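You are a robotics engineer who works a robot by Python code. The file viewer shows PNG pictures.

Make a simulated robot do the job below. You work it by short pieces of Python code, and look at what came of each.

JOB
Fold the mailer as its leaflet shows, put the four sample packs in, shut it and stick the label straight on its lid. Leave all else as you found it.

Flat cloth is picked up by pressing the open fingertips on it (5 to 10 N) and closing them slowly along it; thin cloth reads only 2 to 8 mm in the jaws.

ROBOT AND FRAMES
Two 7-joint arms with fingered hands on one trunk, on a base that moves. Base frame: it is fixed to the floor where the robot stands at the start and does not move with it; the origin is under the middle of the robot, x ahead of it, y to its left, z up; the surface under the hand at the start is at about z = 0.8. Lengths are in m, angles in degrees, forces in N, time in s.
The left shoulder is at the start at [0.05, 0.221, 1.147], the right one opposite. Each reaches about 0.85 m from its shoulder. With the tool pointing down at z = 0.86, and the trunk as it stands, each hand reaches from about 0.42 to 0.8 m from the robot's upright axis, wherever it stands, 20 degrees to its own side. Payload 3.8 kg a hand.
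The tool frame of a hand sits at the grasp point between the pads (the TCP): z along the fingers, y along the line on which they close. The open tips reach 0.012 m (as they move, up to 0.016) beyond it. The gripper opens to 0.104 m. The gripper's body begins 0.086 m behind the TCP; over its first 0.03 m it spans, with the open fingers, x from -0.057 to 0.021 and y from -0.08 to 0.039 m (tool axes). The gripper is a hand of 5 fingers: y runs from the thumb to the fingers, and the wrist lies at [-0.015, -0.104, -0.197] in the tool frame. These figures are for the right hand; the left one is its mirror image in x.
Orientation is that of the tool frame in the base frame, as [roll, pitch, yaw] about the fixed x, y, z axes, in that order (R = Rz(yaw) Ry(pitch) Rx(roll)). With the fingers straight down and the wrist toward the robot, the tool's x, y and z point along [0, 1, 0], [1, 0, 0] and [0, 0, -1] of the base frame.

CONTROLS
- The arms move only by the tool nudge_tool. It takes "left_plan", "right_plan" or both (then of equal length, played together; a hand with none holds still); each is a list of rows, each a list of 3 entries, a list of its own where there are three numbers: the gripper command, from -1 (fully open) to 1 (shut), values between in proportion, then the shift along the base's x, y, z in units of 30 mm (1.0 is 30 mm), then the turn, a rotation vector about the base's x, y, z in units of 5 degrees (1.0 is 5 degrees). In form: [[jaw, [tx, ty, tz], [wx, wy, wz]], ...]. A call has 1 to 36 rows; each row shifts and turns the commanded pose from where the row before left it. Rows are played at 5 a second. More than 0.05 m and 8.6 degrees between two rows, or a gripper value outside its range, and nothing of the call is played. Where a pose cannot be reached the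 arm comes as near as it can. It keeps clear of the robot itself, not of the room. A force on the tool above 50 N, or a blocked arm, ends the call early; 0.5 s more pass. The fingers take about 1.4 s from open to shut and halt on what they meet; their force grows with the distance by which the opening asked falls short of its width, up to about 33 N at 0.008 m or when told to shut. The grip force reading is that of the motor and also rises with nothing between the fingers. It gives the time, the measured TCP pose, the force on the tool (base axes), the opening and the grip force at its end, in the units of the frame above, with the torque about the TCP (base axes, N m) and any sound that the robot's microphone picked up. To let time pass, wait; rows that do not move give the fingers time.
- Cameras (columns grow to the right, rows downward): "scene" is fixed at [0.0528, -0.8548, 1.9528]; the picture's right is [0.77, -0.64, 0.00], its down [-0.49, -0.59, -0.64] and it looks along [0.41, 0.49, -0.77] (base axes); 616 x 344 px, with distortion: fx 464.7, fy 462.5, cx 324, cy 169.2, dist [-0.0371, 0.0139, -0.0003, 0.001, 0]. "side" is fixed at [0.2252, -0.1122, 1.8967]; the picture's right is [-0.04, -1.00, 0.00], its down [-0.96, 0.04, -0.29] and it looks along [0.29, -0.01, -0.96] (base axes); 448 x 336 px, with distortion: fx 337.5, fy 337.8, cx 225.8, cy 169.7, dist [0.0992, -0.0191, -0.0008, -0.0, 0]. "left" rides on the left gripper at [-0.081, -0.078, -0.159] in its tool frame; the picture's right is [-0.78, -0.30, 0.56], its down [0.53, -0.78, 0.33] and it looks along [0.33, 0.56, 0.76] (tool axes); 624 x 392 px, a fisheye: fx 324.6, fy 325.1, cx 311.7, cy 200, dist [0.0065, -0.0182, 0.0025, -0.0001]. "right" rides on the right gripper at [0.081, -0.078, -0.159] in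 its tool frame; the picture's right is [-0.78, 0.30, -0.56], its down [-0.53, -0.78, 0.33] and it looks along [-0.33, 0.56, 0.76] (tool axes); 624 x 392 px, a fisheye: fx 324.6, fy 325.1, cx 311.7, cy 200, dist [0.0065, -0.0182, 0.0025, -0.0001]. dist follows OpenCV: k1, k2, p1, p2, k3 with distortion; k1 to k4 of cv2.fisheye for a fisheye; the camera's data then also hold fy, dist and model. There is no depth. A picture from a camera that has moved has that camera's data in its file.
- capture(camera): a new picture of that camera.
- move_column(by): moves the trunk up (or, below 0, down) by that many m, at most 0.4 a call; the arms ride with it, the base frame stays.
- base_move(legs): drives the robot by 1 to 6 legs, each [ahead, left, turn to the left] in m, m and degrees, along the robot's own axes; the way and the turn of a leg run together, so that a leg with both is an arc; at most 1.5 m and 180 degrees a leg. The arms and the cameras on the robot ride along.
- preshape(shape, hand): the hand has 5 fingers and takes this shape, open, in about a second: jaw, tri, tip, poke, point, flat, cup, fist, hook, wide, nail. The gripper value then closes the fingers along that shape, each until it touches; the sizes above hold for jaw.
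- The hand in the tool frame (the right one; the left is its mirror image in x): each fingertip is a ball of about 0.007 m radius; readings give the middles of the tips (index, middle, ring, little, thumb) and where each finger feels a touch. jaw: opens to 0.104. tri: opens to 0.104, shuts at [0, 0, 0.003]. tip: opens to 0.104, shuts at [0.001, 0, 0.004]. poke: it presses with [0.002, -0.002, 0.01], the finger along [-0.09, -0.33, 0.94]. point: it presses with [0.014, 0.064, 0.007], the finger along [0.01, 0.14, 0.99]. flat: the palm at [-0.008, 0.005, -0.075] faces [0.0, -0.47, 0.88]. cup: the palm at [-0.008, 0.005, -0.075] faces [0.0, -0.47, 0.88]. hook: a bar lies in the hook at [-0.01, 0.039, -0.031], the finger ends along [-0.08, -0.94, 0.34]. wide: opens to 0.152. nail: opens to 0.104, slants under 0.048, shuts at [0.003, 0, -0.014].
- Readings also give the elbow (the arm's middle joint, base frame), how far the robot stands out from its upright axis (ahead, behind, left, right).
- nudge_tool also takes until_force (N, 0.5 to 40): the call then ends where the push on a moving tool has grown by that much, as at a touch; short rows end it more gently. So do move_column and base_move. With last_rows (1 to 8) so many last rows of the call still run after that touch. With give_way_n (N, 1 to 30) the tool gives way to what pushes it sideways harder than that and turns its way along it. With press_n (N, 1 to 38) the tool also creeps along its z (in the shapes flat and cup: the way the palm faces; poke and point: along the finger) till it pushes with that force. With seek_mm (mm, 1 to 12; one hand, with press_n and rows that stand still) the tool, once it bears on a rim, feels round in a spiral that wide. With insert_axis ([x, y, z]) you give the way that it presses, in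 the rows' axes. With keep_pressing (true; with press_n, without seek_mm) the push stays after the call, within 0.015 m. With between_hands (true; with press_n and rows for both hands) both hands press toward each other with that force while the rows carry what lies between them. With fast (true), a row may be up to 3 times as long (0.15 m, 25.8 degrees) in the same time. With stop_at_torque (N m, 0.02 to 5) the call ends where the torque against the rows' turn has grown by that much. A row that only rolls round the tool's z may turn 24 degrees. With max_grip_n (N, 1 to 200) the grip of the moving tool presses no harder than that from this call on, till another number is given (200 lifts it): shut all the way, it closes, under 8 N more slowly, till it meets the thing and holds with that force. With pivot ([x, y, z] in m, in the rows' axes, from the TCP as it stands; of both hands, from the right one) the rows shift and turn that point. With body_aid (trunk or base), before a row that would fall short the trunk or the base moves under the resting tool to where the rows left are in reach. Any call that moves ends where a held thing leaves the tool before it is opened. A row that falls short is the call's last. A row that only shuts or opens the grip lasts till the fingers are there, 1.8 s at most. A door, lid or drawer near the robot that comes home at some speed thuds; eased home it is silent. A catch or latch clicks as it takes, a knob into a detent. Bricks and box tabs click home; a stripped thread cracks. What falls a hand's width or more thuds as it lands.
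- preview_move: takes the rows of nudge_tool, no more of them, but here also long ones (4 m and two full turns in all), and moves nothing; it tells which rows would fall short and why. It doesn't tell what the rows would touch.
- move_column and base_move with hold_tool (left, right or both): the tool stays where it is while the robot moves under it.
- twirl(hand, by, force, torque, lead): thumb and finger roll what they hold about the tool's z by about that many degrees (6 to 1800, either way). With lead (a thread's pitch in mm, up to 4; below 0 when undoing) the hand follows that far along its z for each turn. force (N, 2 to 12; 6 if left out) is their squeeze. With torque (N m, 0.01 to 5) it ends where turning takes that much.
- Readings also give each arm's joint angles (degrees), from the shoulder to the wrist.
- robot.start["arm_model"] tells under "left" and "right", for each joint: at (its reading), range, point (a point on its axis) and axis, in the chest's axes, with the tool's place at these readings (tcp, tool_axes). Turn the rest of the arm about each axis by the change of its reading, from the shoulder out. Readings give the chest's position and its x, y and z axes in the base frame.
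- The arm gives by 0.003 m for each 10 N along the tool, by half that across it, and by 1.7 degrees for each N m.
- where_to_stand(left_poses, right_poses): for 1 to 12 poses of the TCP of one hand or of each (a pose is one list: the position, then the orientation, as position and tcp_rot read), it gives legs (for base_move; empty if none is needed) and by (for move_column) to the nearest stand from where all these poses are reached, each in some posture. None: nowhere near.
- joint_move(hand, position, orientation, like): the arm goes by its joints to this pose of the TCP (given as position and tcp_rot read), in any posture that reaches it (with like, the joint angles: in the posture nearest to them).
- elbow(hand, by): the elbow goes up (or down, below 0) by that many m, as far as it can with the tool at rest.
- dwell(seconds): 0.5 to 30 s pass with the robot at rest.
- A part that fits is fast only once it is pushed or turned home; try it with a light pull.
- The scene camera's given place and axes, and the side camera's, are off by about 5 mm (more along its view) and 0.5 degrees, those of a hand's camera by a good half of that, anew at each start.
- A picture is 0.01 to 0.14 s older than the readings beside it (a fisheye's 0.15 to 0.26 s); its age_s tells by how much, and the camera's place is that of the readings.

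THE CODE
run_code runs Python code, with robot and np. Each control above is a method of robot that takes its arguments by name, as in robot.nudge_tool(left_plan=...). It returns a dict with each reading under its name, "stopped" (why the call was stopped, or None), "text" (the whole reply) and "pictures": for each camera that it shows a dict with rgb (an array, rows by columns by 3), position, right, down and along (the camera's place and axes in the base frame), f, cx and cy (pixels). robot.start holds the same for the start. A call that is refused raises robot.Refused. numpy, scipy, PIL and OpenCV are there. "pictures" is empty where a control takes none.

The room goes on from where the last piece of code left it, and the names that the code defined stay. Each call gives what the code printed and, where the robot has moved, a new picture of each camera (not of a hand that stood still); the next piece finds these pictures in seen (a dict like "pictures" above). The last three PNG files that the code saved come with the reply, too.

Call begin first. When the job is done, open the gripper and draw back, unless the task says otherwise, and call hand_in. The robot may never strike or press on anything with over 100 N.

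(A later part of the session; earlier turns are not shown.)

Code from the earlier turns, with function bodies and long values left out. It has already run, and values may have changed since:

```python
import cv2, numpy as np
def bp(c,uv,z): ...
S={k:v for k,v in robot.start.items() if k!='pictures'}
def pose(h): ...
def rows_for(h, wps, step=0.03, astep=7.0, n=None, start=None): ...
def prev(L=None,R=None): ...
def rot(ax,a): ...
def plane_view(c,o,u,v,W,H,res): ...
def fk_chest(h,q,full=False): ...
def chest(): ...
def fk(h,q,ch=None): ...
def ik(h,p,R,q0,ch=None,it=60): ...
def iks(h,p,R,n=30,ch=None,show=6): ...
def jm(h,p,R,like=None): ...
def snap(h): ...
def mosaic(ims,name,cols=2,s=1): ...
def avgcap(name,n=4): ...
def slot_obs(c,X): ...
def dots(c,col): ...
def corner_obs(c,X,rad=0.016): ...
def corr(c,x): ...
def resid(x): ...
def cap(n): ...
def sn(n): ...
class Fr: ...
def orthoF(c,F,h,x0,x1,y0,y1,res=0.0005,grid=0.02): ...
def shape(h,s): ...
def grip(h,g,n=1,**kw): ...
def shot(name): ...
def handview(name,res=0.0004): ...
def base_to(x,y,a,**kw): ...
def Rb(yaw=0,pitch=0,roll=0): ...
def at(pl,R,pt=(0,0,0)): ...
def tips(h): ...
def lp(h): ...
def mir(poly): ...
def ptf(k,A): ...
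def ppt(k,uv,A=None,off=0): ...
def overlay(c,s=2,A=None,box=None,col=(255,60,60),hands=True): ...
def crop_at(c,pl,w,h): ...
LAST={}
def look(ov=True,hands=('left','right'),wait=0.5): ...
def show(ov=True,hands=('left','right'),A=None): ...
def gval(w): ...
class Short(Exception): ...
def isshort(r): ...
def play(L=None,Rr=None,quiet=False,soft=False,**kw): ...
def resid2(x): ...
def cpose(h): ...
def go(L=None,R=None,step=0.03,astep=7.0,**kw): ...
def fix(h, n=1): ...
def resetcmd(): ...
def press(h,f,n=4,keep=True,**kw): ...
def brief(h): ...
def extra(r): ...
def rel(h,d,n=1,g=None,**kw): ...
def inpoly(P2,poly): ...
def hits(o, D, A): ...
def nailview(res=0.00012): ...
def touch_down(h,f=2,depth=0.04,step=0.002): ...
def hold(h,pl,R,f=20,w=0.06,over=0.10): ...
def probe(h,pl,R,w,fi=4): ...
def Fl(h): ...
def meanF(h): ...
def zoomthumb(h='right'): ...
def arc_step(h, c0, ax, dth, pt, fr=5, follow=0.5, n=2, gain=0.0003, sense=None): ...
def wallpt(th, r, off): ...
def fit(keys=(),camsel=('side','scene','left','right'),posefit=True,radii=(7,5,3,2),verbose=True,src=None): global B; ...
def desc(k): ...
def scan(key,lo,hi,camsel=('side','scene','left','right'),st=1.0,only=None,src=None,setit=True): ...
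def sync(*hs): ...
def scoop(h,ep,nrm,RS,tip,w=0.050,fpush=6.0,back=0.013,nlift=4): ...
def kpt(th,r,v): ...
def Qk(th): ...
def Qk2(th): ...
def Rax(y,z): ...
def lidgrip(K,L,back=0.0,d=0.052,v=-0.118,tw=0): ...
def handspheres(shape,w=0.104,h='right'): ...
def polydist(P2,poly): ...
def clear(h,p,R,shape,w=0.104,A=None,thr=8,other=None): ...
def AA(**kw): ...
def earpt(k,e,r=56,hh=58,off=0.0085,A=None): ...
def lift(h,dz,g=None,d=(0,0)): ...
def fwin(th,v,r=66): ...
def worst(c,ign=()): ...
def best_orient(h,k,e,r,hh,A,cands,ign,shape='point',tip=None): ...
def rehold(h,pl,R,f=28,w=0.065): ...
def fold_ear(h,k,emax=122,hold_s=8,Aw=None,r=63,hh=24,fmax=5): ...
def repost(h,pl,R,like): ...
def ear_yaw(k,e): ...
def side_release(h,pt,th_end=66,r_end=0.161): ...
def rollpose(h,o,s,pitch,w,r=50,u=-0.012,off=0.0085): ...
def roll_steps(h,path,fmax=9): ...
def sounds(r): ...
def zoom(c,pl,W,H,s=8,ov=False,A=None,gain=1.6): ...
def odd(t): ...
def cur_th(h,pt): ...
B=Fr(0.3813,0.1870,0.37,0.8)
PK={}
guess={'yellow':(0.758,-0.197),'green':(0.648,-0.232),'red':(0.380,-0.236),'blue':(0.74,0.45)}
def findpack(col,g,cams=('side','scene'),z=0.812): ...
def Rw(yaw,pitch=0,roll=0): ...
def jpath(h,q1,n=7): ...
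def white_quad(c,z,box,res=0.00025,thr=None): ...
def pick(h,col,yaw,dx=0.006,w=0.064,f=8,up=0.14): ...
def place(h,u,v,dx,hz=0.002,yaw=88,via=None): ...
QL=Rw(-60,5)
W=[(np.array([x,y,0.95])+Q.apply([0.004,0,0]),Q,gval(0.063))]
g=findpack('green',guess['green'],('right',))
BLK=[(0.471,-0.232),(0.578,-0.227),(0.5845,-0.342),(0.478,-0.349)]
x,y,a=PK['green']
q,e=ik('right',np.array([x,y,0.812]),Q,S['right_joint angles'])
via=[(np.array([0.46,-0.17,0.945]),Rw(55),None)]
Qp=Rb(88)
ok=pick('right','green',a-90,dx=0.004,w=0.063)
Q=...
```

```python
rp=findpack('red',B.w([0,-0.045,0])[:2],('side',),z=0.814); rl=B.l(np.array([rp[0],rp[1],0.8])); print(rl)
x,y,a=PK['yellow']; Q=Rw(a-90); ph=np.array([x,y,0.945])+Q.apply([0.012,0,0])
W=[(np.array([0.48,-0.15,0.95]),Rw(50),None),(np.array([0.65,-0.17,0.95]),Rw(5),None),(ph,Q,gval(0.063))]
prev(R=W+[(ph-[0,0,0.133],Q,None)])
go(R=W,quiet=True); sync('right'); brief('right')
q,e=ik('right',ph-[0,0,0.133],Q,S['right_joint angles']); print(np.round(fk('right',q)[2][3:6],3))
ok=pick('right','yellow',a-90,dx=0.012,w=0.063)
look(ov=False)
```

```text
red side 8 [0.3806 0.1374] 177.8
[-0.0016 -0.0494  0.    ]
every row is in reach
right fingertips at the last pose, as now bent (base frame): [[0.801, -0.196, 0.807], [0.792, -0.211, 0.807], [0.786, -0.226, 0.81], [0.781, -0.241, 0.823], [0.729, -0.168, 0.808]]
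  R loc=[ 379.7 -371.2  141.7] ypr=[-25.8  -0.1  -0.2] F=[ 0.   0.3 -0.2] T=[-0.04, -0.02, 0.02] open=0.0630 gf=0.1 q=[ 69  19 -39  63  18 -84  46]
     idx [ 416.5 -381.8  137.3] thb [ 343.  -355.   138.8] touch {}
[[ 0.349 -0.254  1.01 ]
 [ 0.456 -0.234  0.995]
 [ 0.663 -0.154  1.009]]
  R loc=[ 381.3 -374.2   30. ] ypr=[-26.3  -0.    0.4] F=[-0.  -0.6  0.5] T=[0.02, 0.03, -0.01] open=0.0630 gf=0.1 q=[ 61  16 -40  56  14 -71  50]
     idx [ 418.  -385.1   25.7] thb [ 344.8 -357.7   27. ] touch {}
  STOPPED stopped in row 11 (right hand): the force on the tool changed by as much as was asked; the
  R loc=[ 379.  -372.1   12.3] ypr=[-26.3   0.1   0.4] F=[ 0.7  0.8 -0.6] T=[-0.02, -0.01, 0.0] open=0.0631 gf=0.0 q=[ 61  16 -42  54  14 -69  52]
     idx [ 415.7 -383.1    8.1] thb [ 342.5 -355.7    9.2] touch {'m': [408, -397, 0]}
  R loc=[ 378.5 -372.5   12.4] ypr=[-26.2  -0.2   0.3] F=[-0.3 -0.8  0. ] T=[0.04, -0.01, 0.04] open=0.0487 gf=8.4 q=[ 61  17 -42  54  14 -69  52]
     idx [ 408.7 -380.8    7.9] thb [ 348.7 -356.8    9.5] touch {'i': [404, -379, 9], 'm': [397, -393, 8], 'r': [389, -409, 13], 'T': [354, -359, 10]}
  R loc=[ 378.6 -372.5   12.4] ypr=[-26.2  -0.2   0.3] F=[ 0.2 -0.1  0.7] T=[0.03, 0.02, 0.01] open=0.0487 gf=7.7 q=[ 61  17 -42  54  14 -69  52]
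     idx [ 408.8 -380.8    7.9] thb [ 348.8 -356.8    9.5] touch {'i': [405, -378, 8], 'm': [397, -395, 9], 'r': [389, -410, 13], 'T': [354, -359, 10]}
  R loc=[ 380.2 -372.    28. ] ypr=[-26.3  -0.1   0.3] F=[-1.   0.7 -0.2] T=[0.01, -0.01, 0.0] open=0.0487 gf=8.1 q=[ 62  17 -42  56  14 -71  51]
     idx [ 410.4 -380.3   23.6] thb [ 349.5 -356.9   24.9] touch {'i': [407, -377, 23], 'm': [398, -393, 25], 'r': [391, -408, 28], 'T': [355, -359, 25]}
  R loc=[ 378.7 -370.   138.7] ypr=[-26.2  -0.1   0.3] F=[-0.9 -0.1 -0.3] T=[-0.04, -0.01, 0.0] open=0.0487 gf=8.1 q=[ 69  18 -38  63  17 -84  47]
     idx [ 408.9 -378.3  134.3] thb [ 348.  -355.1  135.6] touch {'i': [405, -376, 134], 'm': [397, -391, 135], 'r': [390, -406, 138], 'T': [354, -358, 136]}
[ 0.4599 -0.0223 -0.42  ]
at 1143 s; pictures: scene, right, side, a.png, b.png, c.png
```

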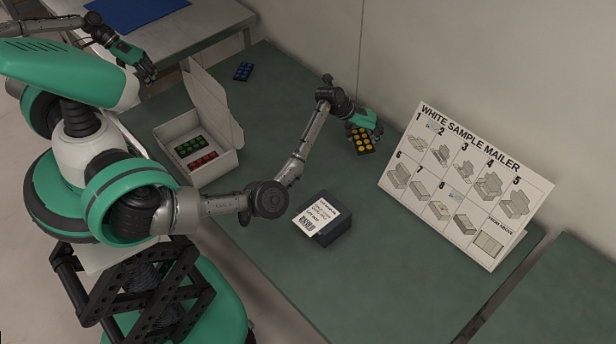

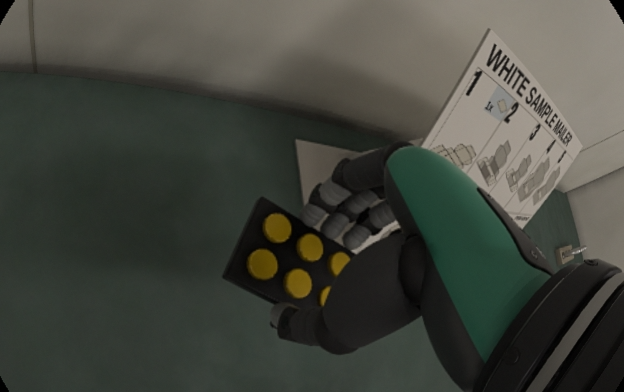

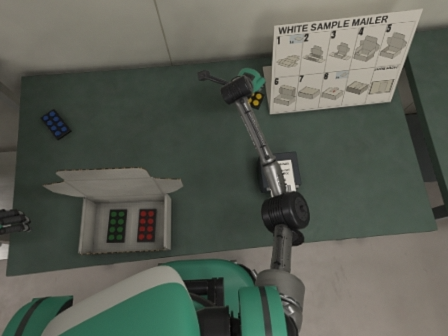

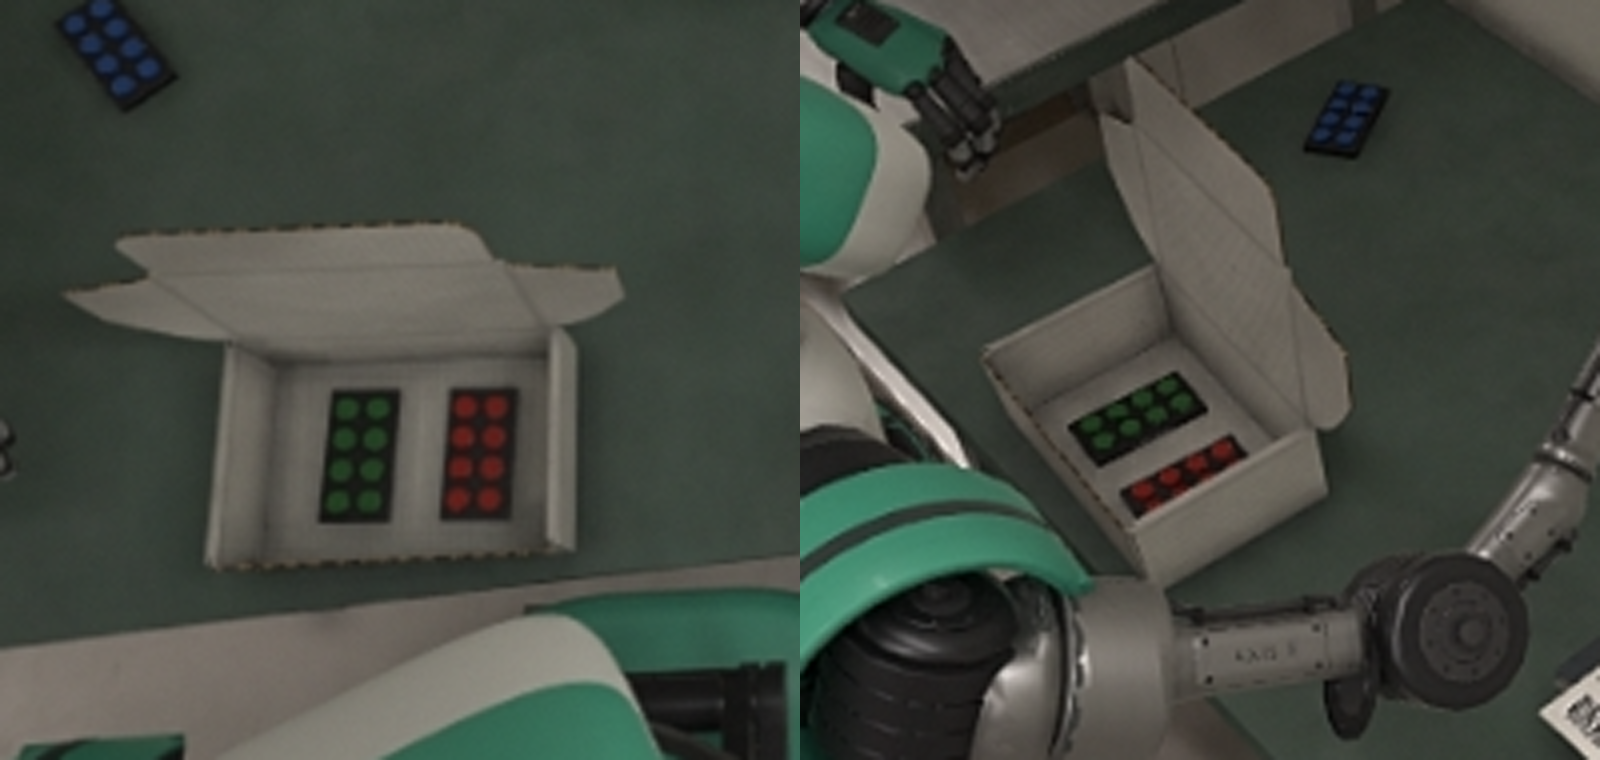

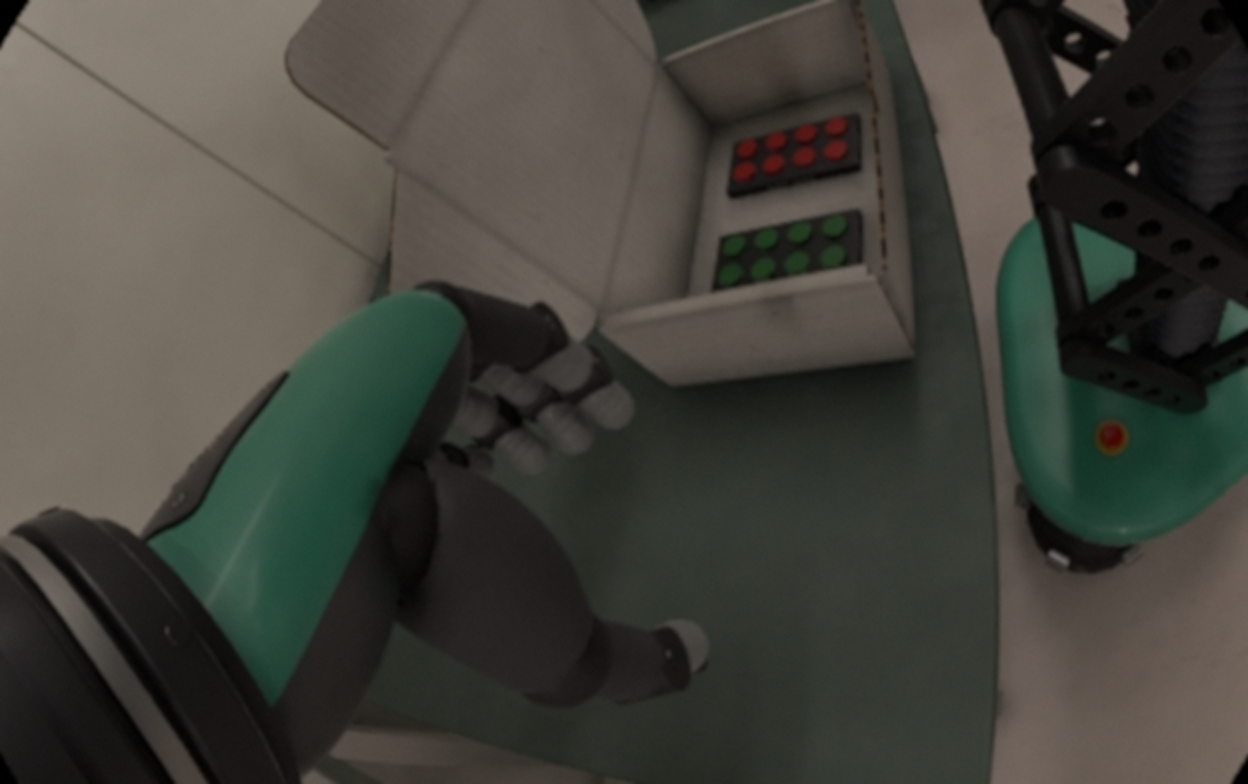

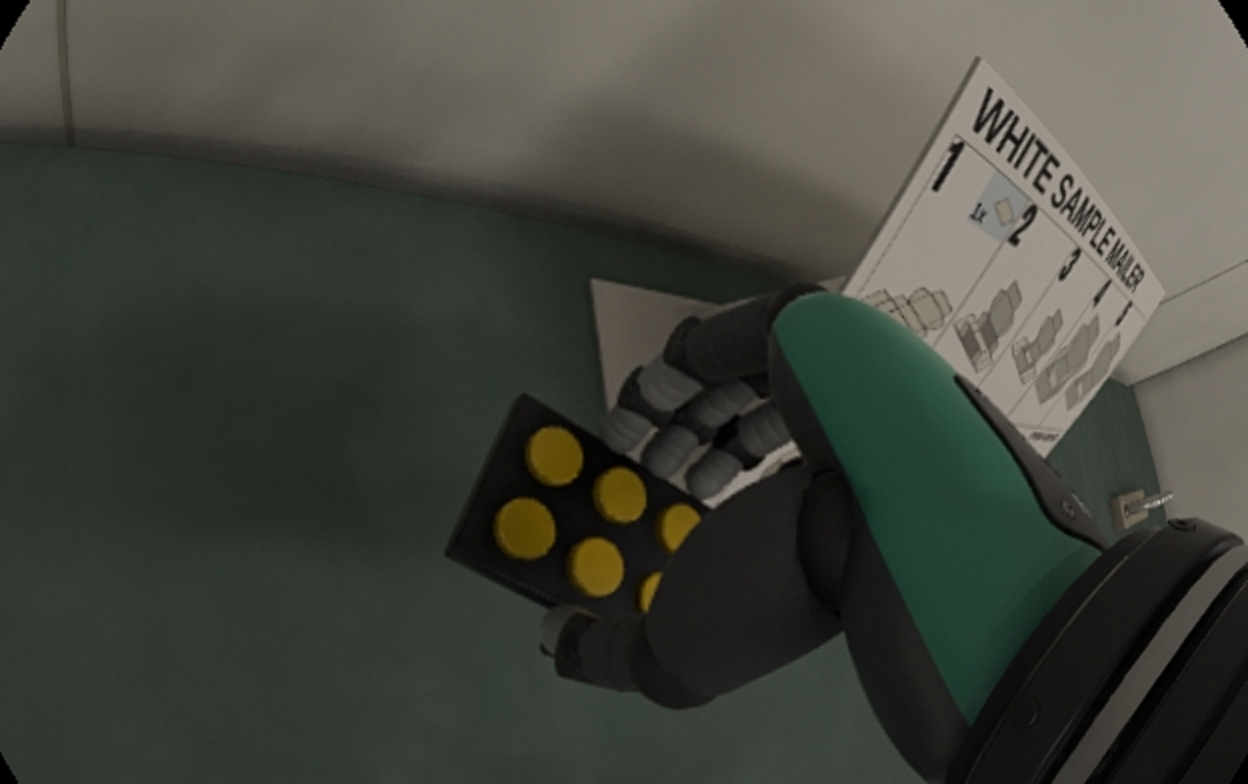

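```python
via=[(np.array([0.65,-0.17,0.95]),Rw(5),None),(np.array([0.47,-0.16,0.95]),Rw(55),None)]
place('right',-0.001,-0.047,0.012,hz=0.014,via=via)
Q=Rb(75); go(R=[(at([-0.02,-0.25,0.145],Q),Q,None)],quiet=True); sync('right'); brief('right')
look(); fit(('K','lid')); show(ov=False)
```

```text
{}
  R loc=[-12.3 -46.   40.2] ypr=[88.4  0.1  0.1] F=[ 0.5  0.7 -0.7] T=[0.02, 0.0, 0.02] open=0.0482 gf=7.9 q=[ 43  20 -63 116  52 -75 -13]
     idx [-17.3 -15.   35.9] thb [-14.7 -80.4  37.9] touch {'i': [-17, -19, 37], 'm': [0, -20, 37], 'r': [15, -21, 41], 'T': [-14, -74, 36]}
  STOPPED stopped in row 7 (right hand): the force on the tool changed by as much as was asked; the 
  R loc=[-12. -46.  28.] ypr=[88.4  0.2  0.1] F=[-1.  -0.1  1.4] T=[0.05, -0.01, -0.02] open=0.0483 gf=8.8 q=[ 42  20 -64 116  51 -74 -14]
     idx [-17.  -15.   23.7] thb [-14.4 -80.4  25.7] touch {'i': [-18, -19, 24], 'm': [0, -20, 24], 'r': [16, -21, 29], 'T': [-13, -74, 25]}
  extra {'right hand out of reach, approached as far as the arm can': 'row 7 (row 7: joint 4 at its end (1 is at the shoulder); short by 0.01 m and 1.0 degrees)'}
  R loc=[ -17.9 -240.8  146.6] ypr=[75.6 -0.3 -0.1] F=[-0.3 -0.3 -0.2] T=[0.02, 0.01, 0.01] open=0.0603 gf=0.0 q=[ 31  54 -27 144  76 -81 -10]
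     idx [ -14.5 -202.9  142.2] thb [ -27.6 -279.   144.4] touch {}
Traceback (most recent call last):
  File "code95", line 3, in <module>
    Q=Rb(75); go(R=[(at([-0.02,-0.25,0.145],Q),Q,None)],quiet=True); sync('right'); brief('right')
              ~~^^^^^^^^^^^^^^^^^^^^^^^^^^^^^^^^^^^^^^^^^^^^^^^^^^^
  File "code17", line 32, in go
    r=play(rows['left'],rows['right'],**kw)
  File "code16", line 26, in play
    if isshort(r) and not soft: raise Short()
                                ^^^^^^^^^^^^^
Short
at 1161 s; pictures: scene, right, side
```

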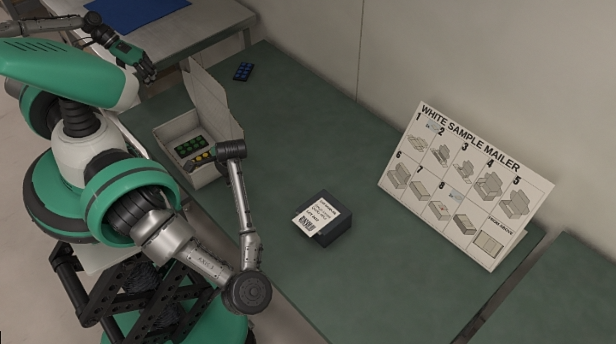

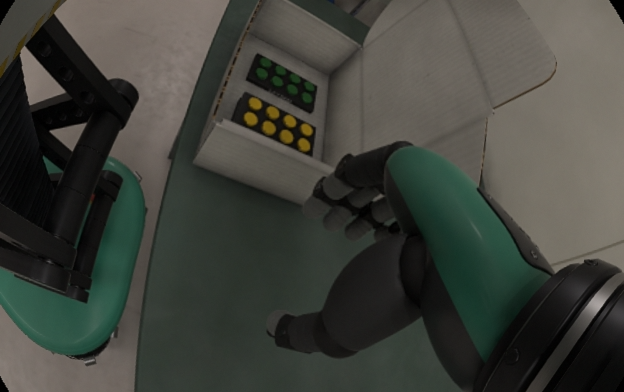

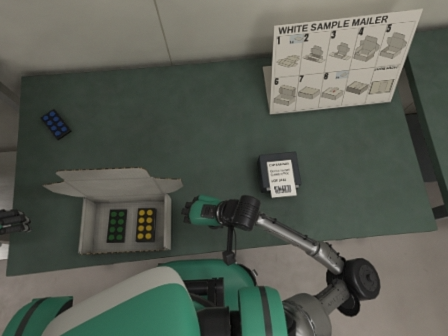

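```python
sync()
print('leg',np.round(bp(LAST['scene'],np.array([[187.,232.]]),0.0),2))
W=[(np.array([0.42,-0.12,0.96]),Rw(80),None),(np.array([0.47,-0.25,0.975]),Rw(65),None),(np.array([0.45,-0.36,0.975]),Rw(45),None)]
prev(R=W); go(R=W,quiet=True); sync('right'); brief('right')
base_to(0.04,0.21,-14); sync(); brief('left'); brief('right')
x,y,a=PK['blue']; Q=Rw(a-90); ph=np.array([x,y,0.95])+Q.apply([-0.004,0,0])
q,e=ik('left',ph,Q,[55,30,-30,70,60,-85,-20]); print(np.round(q),e,np.round(fk('left',q)[2][3:6],2)); jpath('left',q)
q2,e=ik('left',ph-[0,0,0.138],Q,q); print(np.round(q2),e,np.round(fk('left',q2)[2][3:6],2))
look(ov=False)
```

```text
leg [[ 0.31  0.5  -0.  ]]
every row is in reach
right fingertips at the last pose, as now bent (base frame): [[0.473, -0.328, 0.969], [0.486, -0.34, 0.969], [0.497, -0.352, 0.971], [0.508, -0.36, 0.984], [0.423, -0.386, 0.969]]
  R loc=[  65.2 -546.3  173.2] ypr=[44.7 -0.   0.3] F=[ 0.3 -1.  -0.5] T=[-0.02, 0.0, 0.0] open=0.0603 gf=0.0 q=[ -9  59  37 116  91 -88 -34]
     idx [  87.5 -515.4  169. ] thb [  37.2 -574.   170.8] touch {}
base [0.0603, 0.213, -14.5]
  L loc=[ 62.8 352.  169.8] ypr=[-74.8   5.2   0.1] F=[ 0.5 -0.1 -0.4] T=[0.01, 0.03, 0.0] open=0.0637 gf=0.1 q=[ 60 126 -70 120 148 -58 -85]
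     idx [ 67.3 313.3 170.1] thb [ 51.6 391.3 163.4] touch {}
  R loc=[ -44.8 -450.1  174.1] ypr=[30.2  0.1 -0. ] F=[-0.8 -0.1  0.4] T=[-0.01, 0.04, 0.0] open=0.0603 gf=0.1 q=[ -9  59  38 116  91 -88 -34]
     idx [ -15.5 -425.8  170. ] thb [ -78.8 -470.   171.6] touch {}
[ 54.  47. -16.  70.  71. -83. -39.] 0.00012870908511710143 [[0.37 0.57 1.04]
 [0.48 0.58 1.06]
 [0.68 0.54 1.15]]
[0.442 0.54  0.97 ] [0.11 0.69 1.26] | [0.503 0.538 0.972] [0.17 0.7  1.23] | [0.568 0.528 0.98 ] [0.22 0.7  1.19] | [0.628 0.512 0.991] [0.27 0.69 1.15] | [0.679 0.495 0.994] [0.31 0.66 1.12] | [0.716 0.476 0.983] [0.35 0.62 1.08] | [0.736 0.451 0.95 ] [0.37 0.57 1.04] | 
[ 44.  42. -17.  61.  71. -70. -50.] 2.2467258437327725e-05 [[0.36 0.56 1.  ]
 [0.46 0.57 0.99]
 [0.68 0.54 1.01]]
at 1168 s; pictures: scene, right, left, side, a.png, b.png, c.png
```

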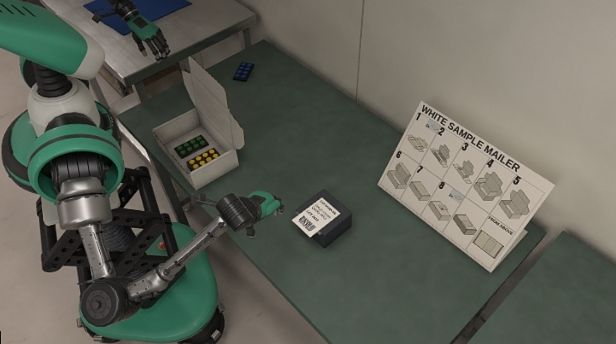

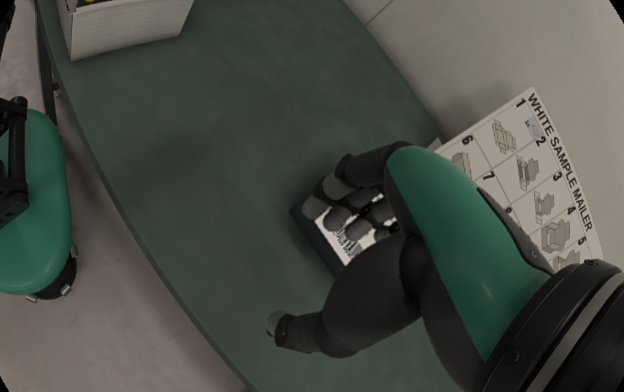

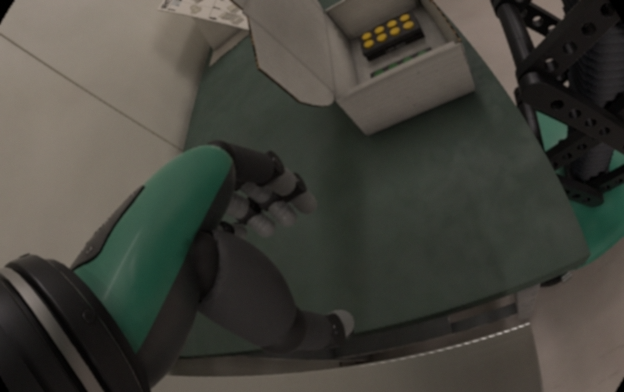

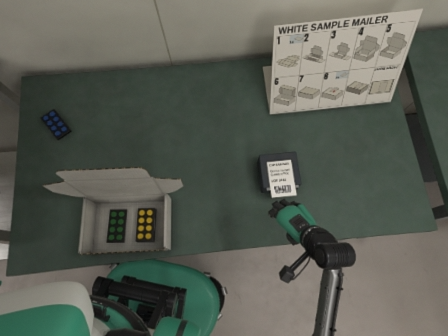

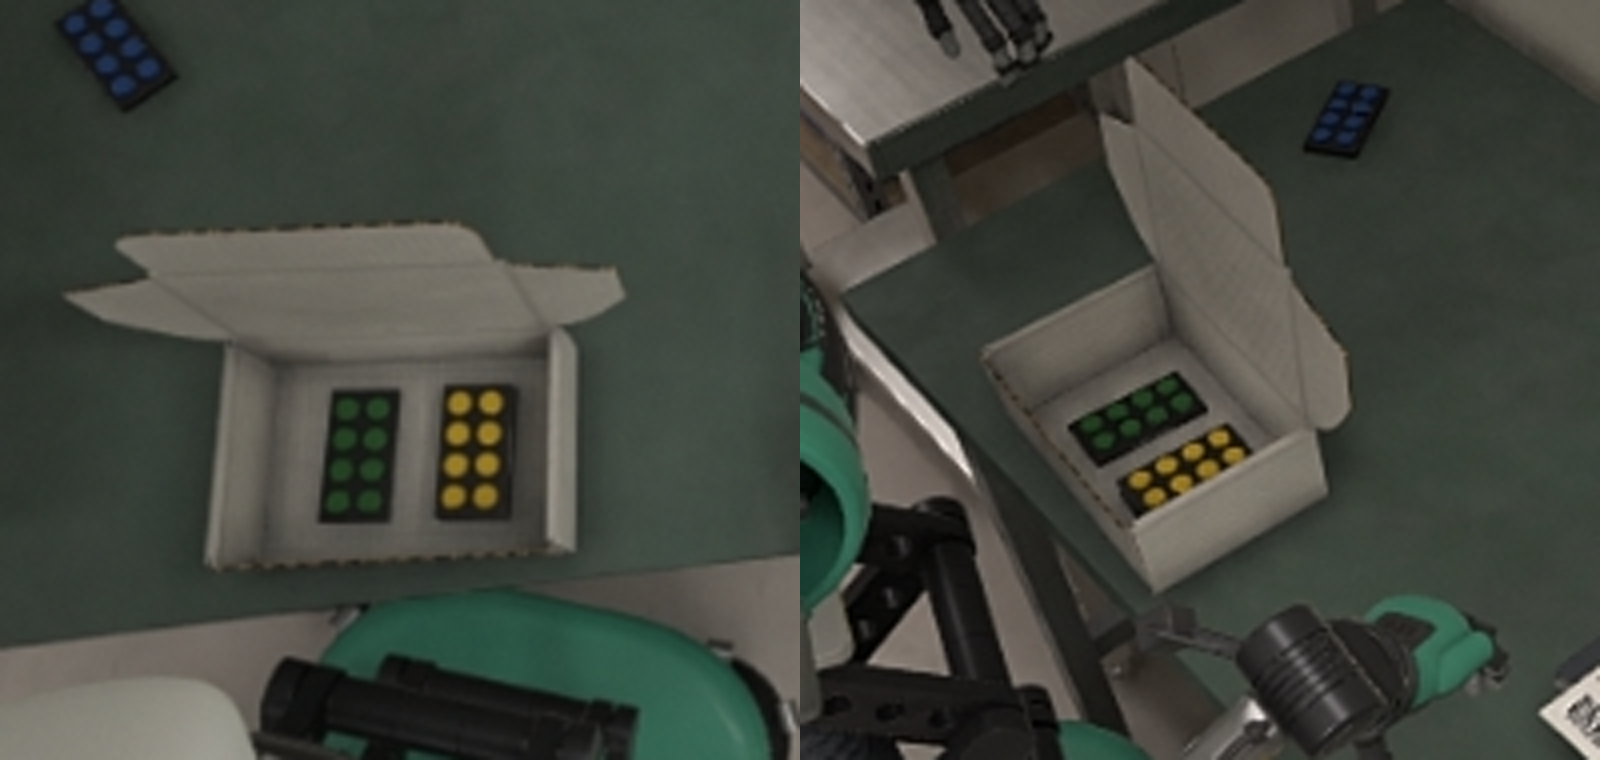

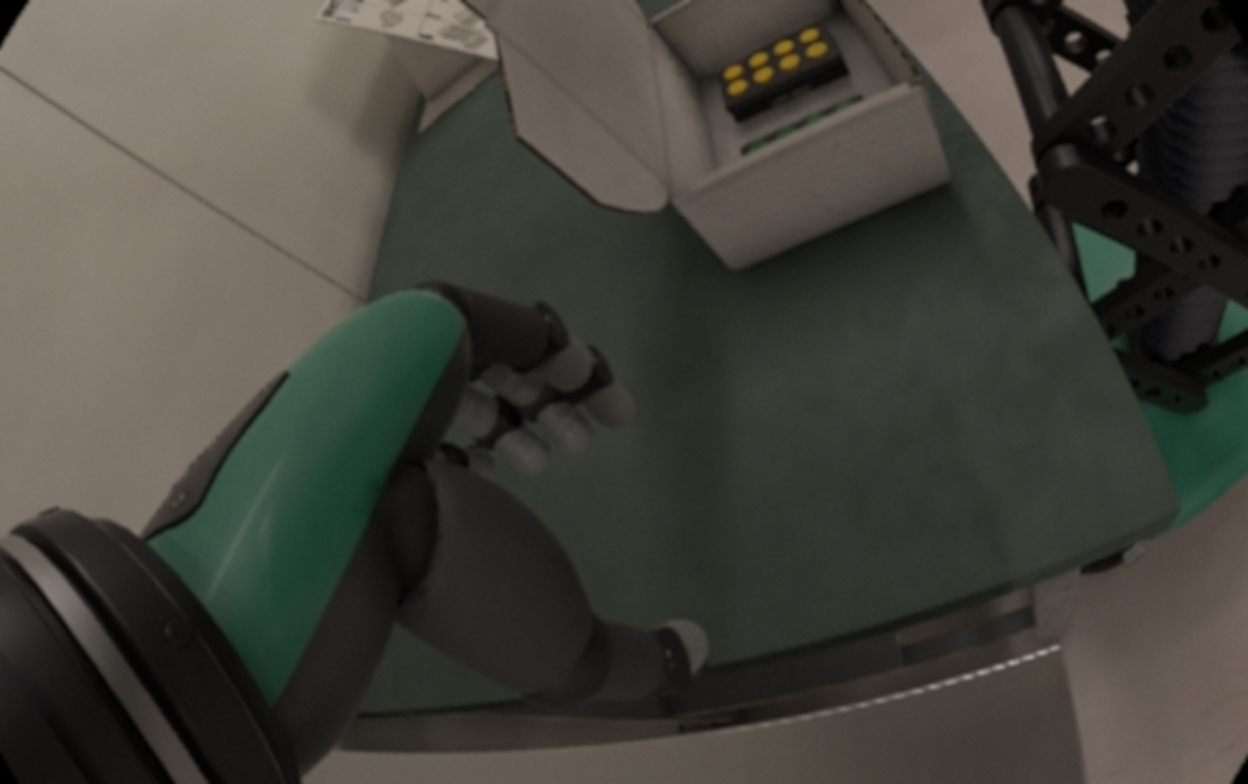

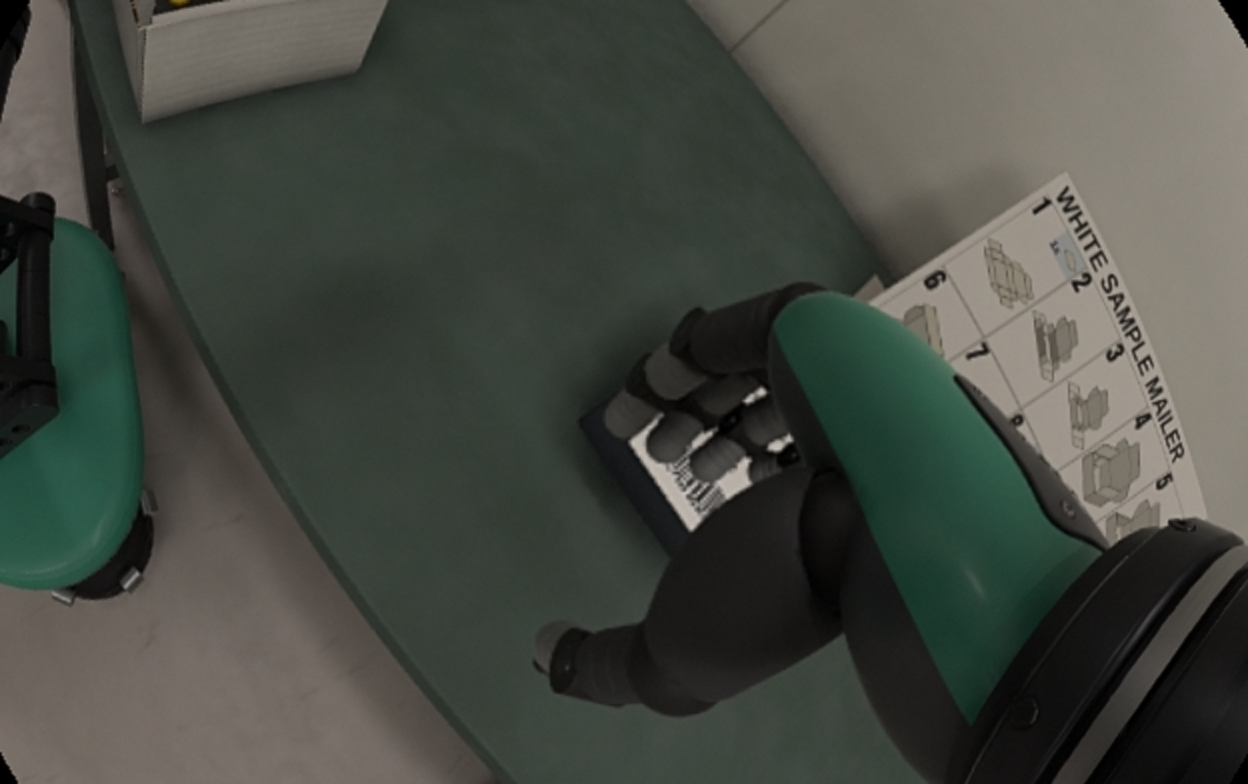

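```python
jm('left',ph,Q,q); sync('left')
look(ov=False); g=findpack('blue',guess['blue'],('left',)); print(g)
ok=pick('left','blue',a-90,dx=-0.004,w=0.064)
if ok:
    go(L=[(np.array([0.54,0.51,0.95]),Rw(-80),None)],quiet=True); sync('left')
    base_to(-0.04,0.18,0); sync(); brief('left'); brief('right')
    look(); fit(('K','lid')); gp=findpack('green',B.w([0,0.045,0])[:2],('side','scene'),z=0.814); print(gp)
show(ov=False)
```

```text
L loc=[356.  263.3 150.4] ypr=[-52.6  -0.    0.2] F=[-0.3 -0.3  0. ] T=[0.0, 0.02, -0.03] open=0.0637 gf=0.1 q=[ 54  47 -16  70  71 -83 -39]
     idx [374.7 229.3 147.2] thb [330.5 295.8 147.7] touch {}
  q [54.0, 46.9, -15.9, 70.1, 71.2, -83.4, -39.2]
blue left 8 [0.7364 0.4539] 37.4
[ 0.7364  0.4539 37.4052]
  L loc=[355.  260.5  29.4] ypr=[-52.7  -0.    0.2] F=[ 0.4  0.1 -0.2] T=[-0.05, -0.04, -0.03] open=0.0625 gf=0.0 q=[ 44  43 -16  64  70 -72 -48]
     idx [373.6 226.4  26.2] thb [330.3 292.5  26.2] touch {}
  STOPPED stopped in row 11 (left hand): the force on the tool changed by as much as was asked; the 
  L loc=[354.1 260.5  11.9] ypr=[-52.7   0.1   0.1] F=[-0.9  0.6  1.6] T=[-0.07, -0.06, -0.02] open=0.0622 gf=0.1 q=[ 43  42 -16  62  70 -70 -49]
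     idx [372.7 226.4   8.8] thb [329.4 292.5   8.6] touch {'m': [383, 236, 0]}
  L loc=[353.3 260.6  12.6] ypr=[-52.6   0.1   0.1] F=[ 0.7  0.3 -0.2] T=[0.01, -0.04, 0.04] open=0.0492 gf=7.8 q=[ 43  42 -16  63  70 -70 -49]
     idx [367.7 231.3   8.4] thb [333.3 285.6   9.4] touch {'i': [364, 235, 9], 'm': [378, 246, 8], 'r': [391, 255, 13], 'T': [336, 281, 10]}
  L loc=[353.2 260.7  12.6] ypr=[-52.7  -0.    0. ] F=[ 0.3 -0.5  0.1] T=[-0.02, -0.02, 0.0] open=0.0492 gf=7.8 q=[ 43  42 -16  63  70 -70 -49]
     idx [367.5 231.4   8.4] thb [333.2 285.7   9.5] touch {'i': [364, 235, 8], 'm': [378, 246, 9], 'r': [391, 256, 13], 'T': [336, 281, 9]}
  L loc=[354.1 260.9  28.7] ypr=[-52.6  -0.   -0.1] F=[-0.5  0.4  0.1] T=[0.0, 0.01, -0.01] open=0.0492 gf=7.9 q=[ 44  43 -16  64  70 -71 -48]
     idx [368.5 231.6  24.5] thb [334.1 285.9  25.6] touch {'i': [365, 235, 25], 'm': [379, 246, 24], 'r': [392, 256, 28], 'T': [337, 281, 26]}
  L loc=[352.8 260.4 139.6] ypr=[-52.6   0.1  -0.3] F=[-0.4 -0.1 -0.1] T=[0.0, 0.05, 0.04] open=0.0493 gf=8.0 q=[ 52  46 -15  71  71 -83 -39]
     idx [367.2 231.1 135.5] thb [332.5 286.7 137.4] touch {'i': [365, 236, 136], 'm': [378, 246, 136], 'r': [390, 255, 140], 'T': [337, 281, 137]}
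[ 0.1199 -0.0106 -0.43  ]
base [-0.0396, 0.1667, 0.2]
  L loc=[-24.2 390.1 149.5] ypr=[-66.   -0.1   0. ] F=[ 0.7 -0.7 -0.4] T=[0.0, -0.02, 0.01] open=0.0489 gf=7.9 q=[  3  59  26 104  96 -97 -57]
     idx [-17.5 357.9 145.5] thb [-38.4 420.5 146.5] touch {'i': [-21, 363, 145], 'm': [-3, 370, 146], 'r': [11, 378, 150], 'T': [-35, 416, 146]}
  R loc=[ -29.1 -409.9  173.3] ypr=[44.9  0.2 -0.1] F=[ 0.1 -0.1 -0.2] T=[0.01, 0.0, 0.02] open=0.0603 gf=0.0 q=[ -9  59  38 116  91 -88 -34]
     idx [  -6.9 -378.9  169.2] thb [ -57.  -437.8  170.8] touch {}
fit n=256 med=0.23 [382.32 185.83   0.4 ] {'K': '87.9±0.4', 'lid': '-1.3±0.5'}
green side 8 [0.3835 0.2298] 177.9
green scene 6 [0.3912 0.2255] 10.1
[  0.3835   0.2298 177.9016]
at 1192 s; pictures: scene, right, left, side, a.png, b.png, c.png
```

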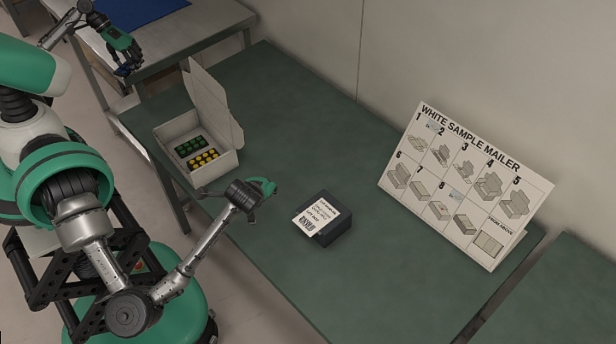

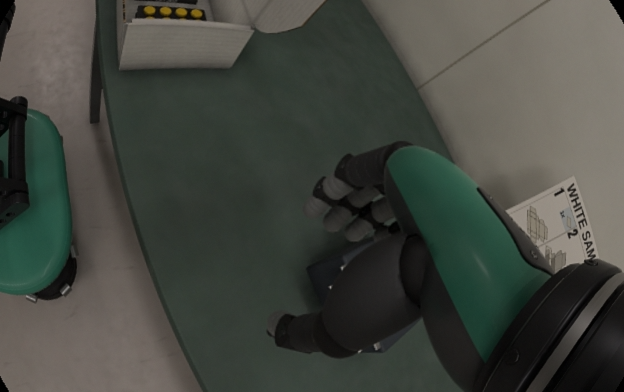

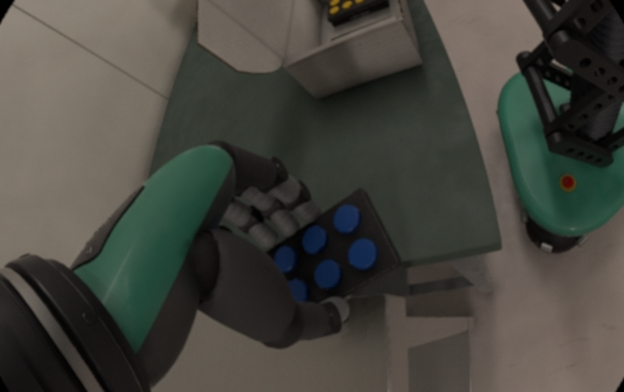

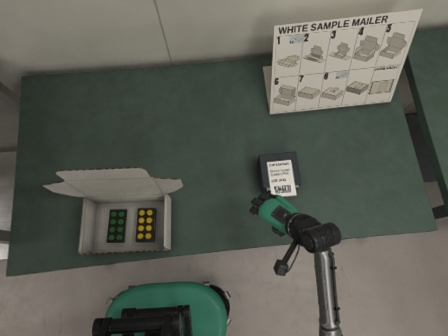

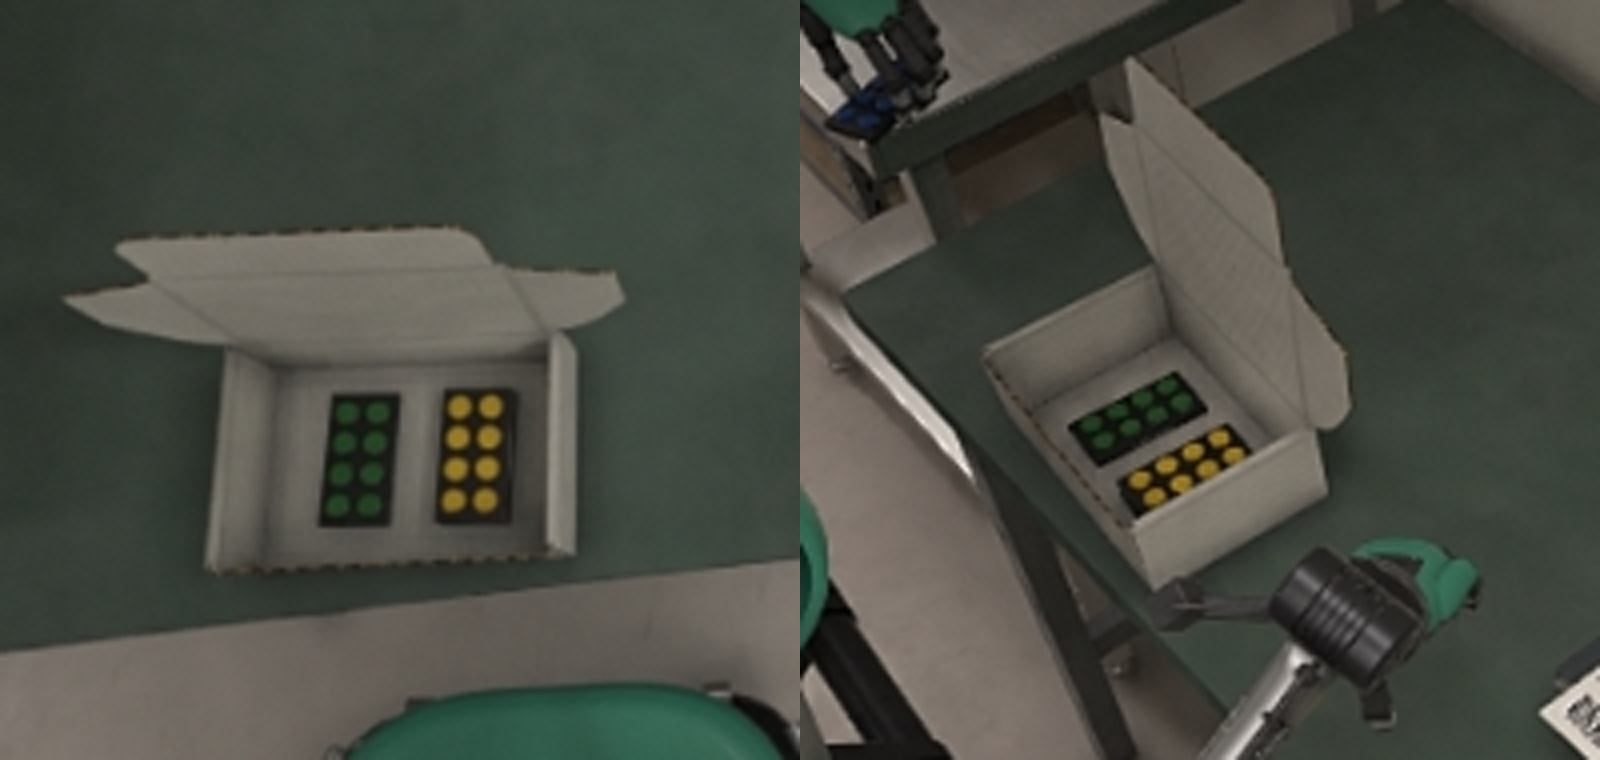

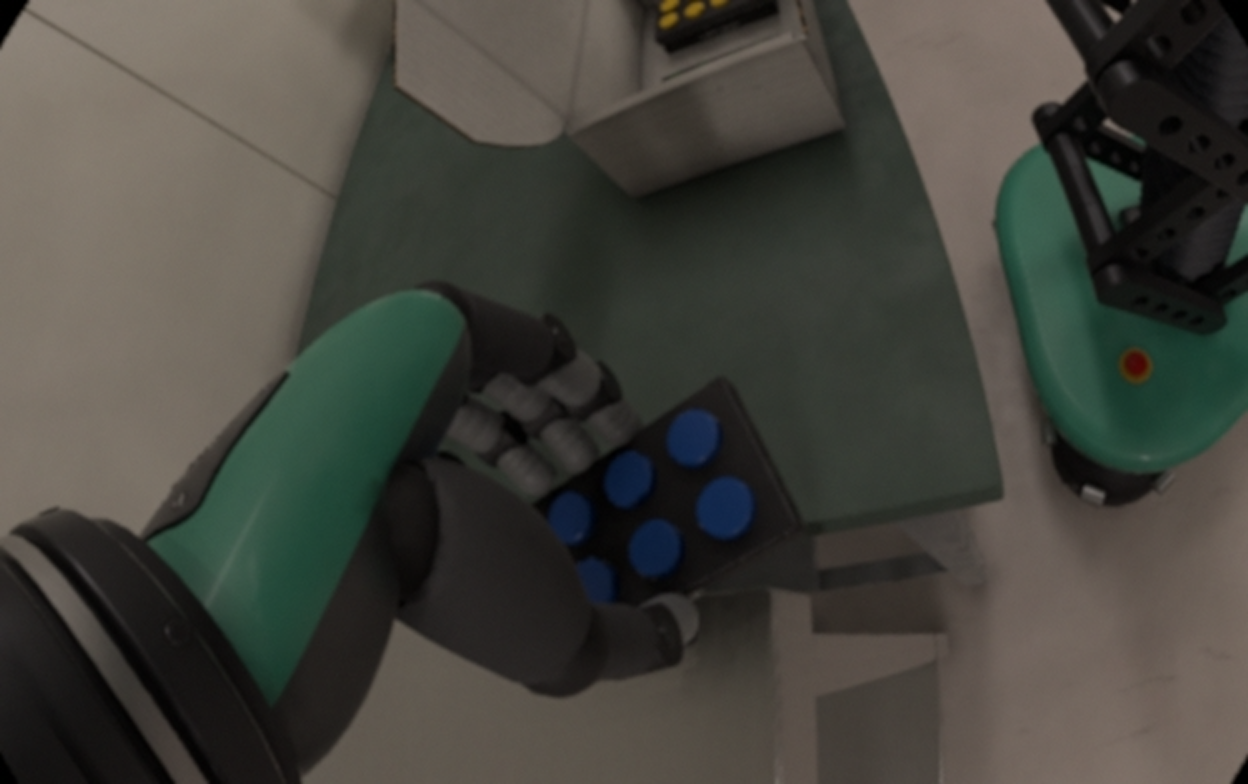

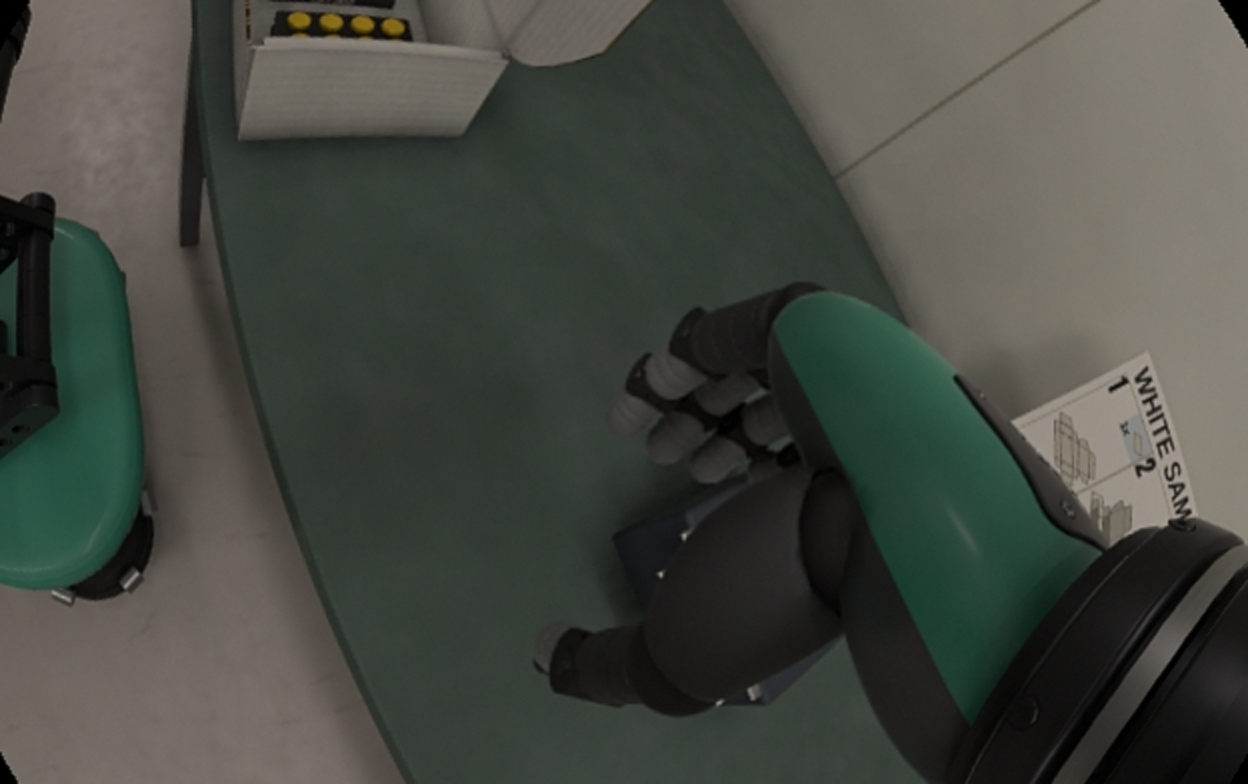

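```python
place('left',0.002,0.042,-0.004,hz=0.0145,yaw=92)
Q=Rb(-85); go(L=[(at([-0.02,0.26,0.145],Q),Q,None)],quiet=True); sync('left'); brief('left')
look(); fit(('K','lid')); scan('F',80,95); show()
```

```text
{}
  L loc=[-2.1 43.  40.9] ypr=[-91.6  -0.2  -0.2] F=[-0.4  0.2 -0.8] T=[0.01, -0.02, 0.02] open=0.0492 gf=8.3 q=[ 36  33 -37 109  72 -83 -45]
     idx [-9.8 10.9 36.5] thb [-1.8 76.6 37.9] touch {'i': [-9, 16, 37], 'm': [8, 16, 38], 'r': [25, 16, 41], 'T': [-2, 70, 38]}
  STOPPED stopped in row 9 (left hand): the force on the tool changed by as much as was asked; the c
  L loc=[-3.5 44.2 28.8] ypr=[-91.6  -0.2  -0.2] F=[0.7 0.3 0. ] T=[-0.02, -0.02, 0.0] open=0.0492 gf=8.2 q=[ 35  33 -37 108  71 -82 -46]
     idx [-11.2  12.1  24.4] thb [-3.2 77.8 25.8] touch {'i': [-11, 17, 25], 'm': [7, 17, 26], 'r': [24, 18, 29], 'T': [-2, 71, 25]}
  L loc=[-21.1 261.  144.8] ypr=[-85.    0.3   0. ] F=[ 0.8  0.2 -0.8] T=[-0.07, 0.02, 0.0] open=0.0618 gf=0.0 q=[ 19  58   0 113  98 -94 -55]
     idx [-24.1 223.5 140.5] thb [-24.3 299.8 141.3] touch {}
fit n=271 med=0.23 [382.23 185.47   0.39] {'K': '88.1±0.4', 'lid': '-1.6±0.5'}
scan F [(86.0, 21.6)]
at 1210 s; pictures: scene, left, side, a.png, b.png, c.png
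```

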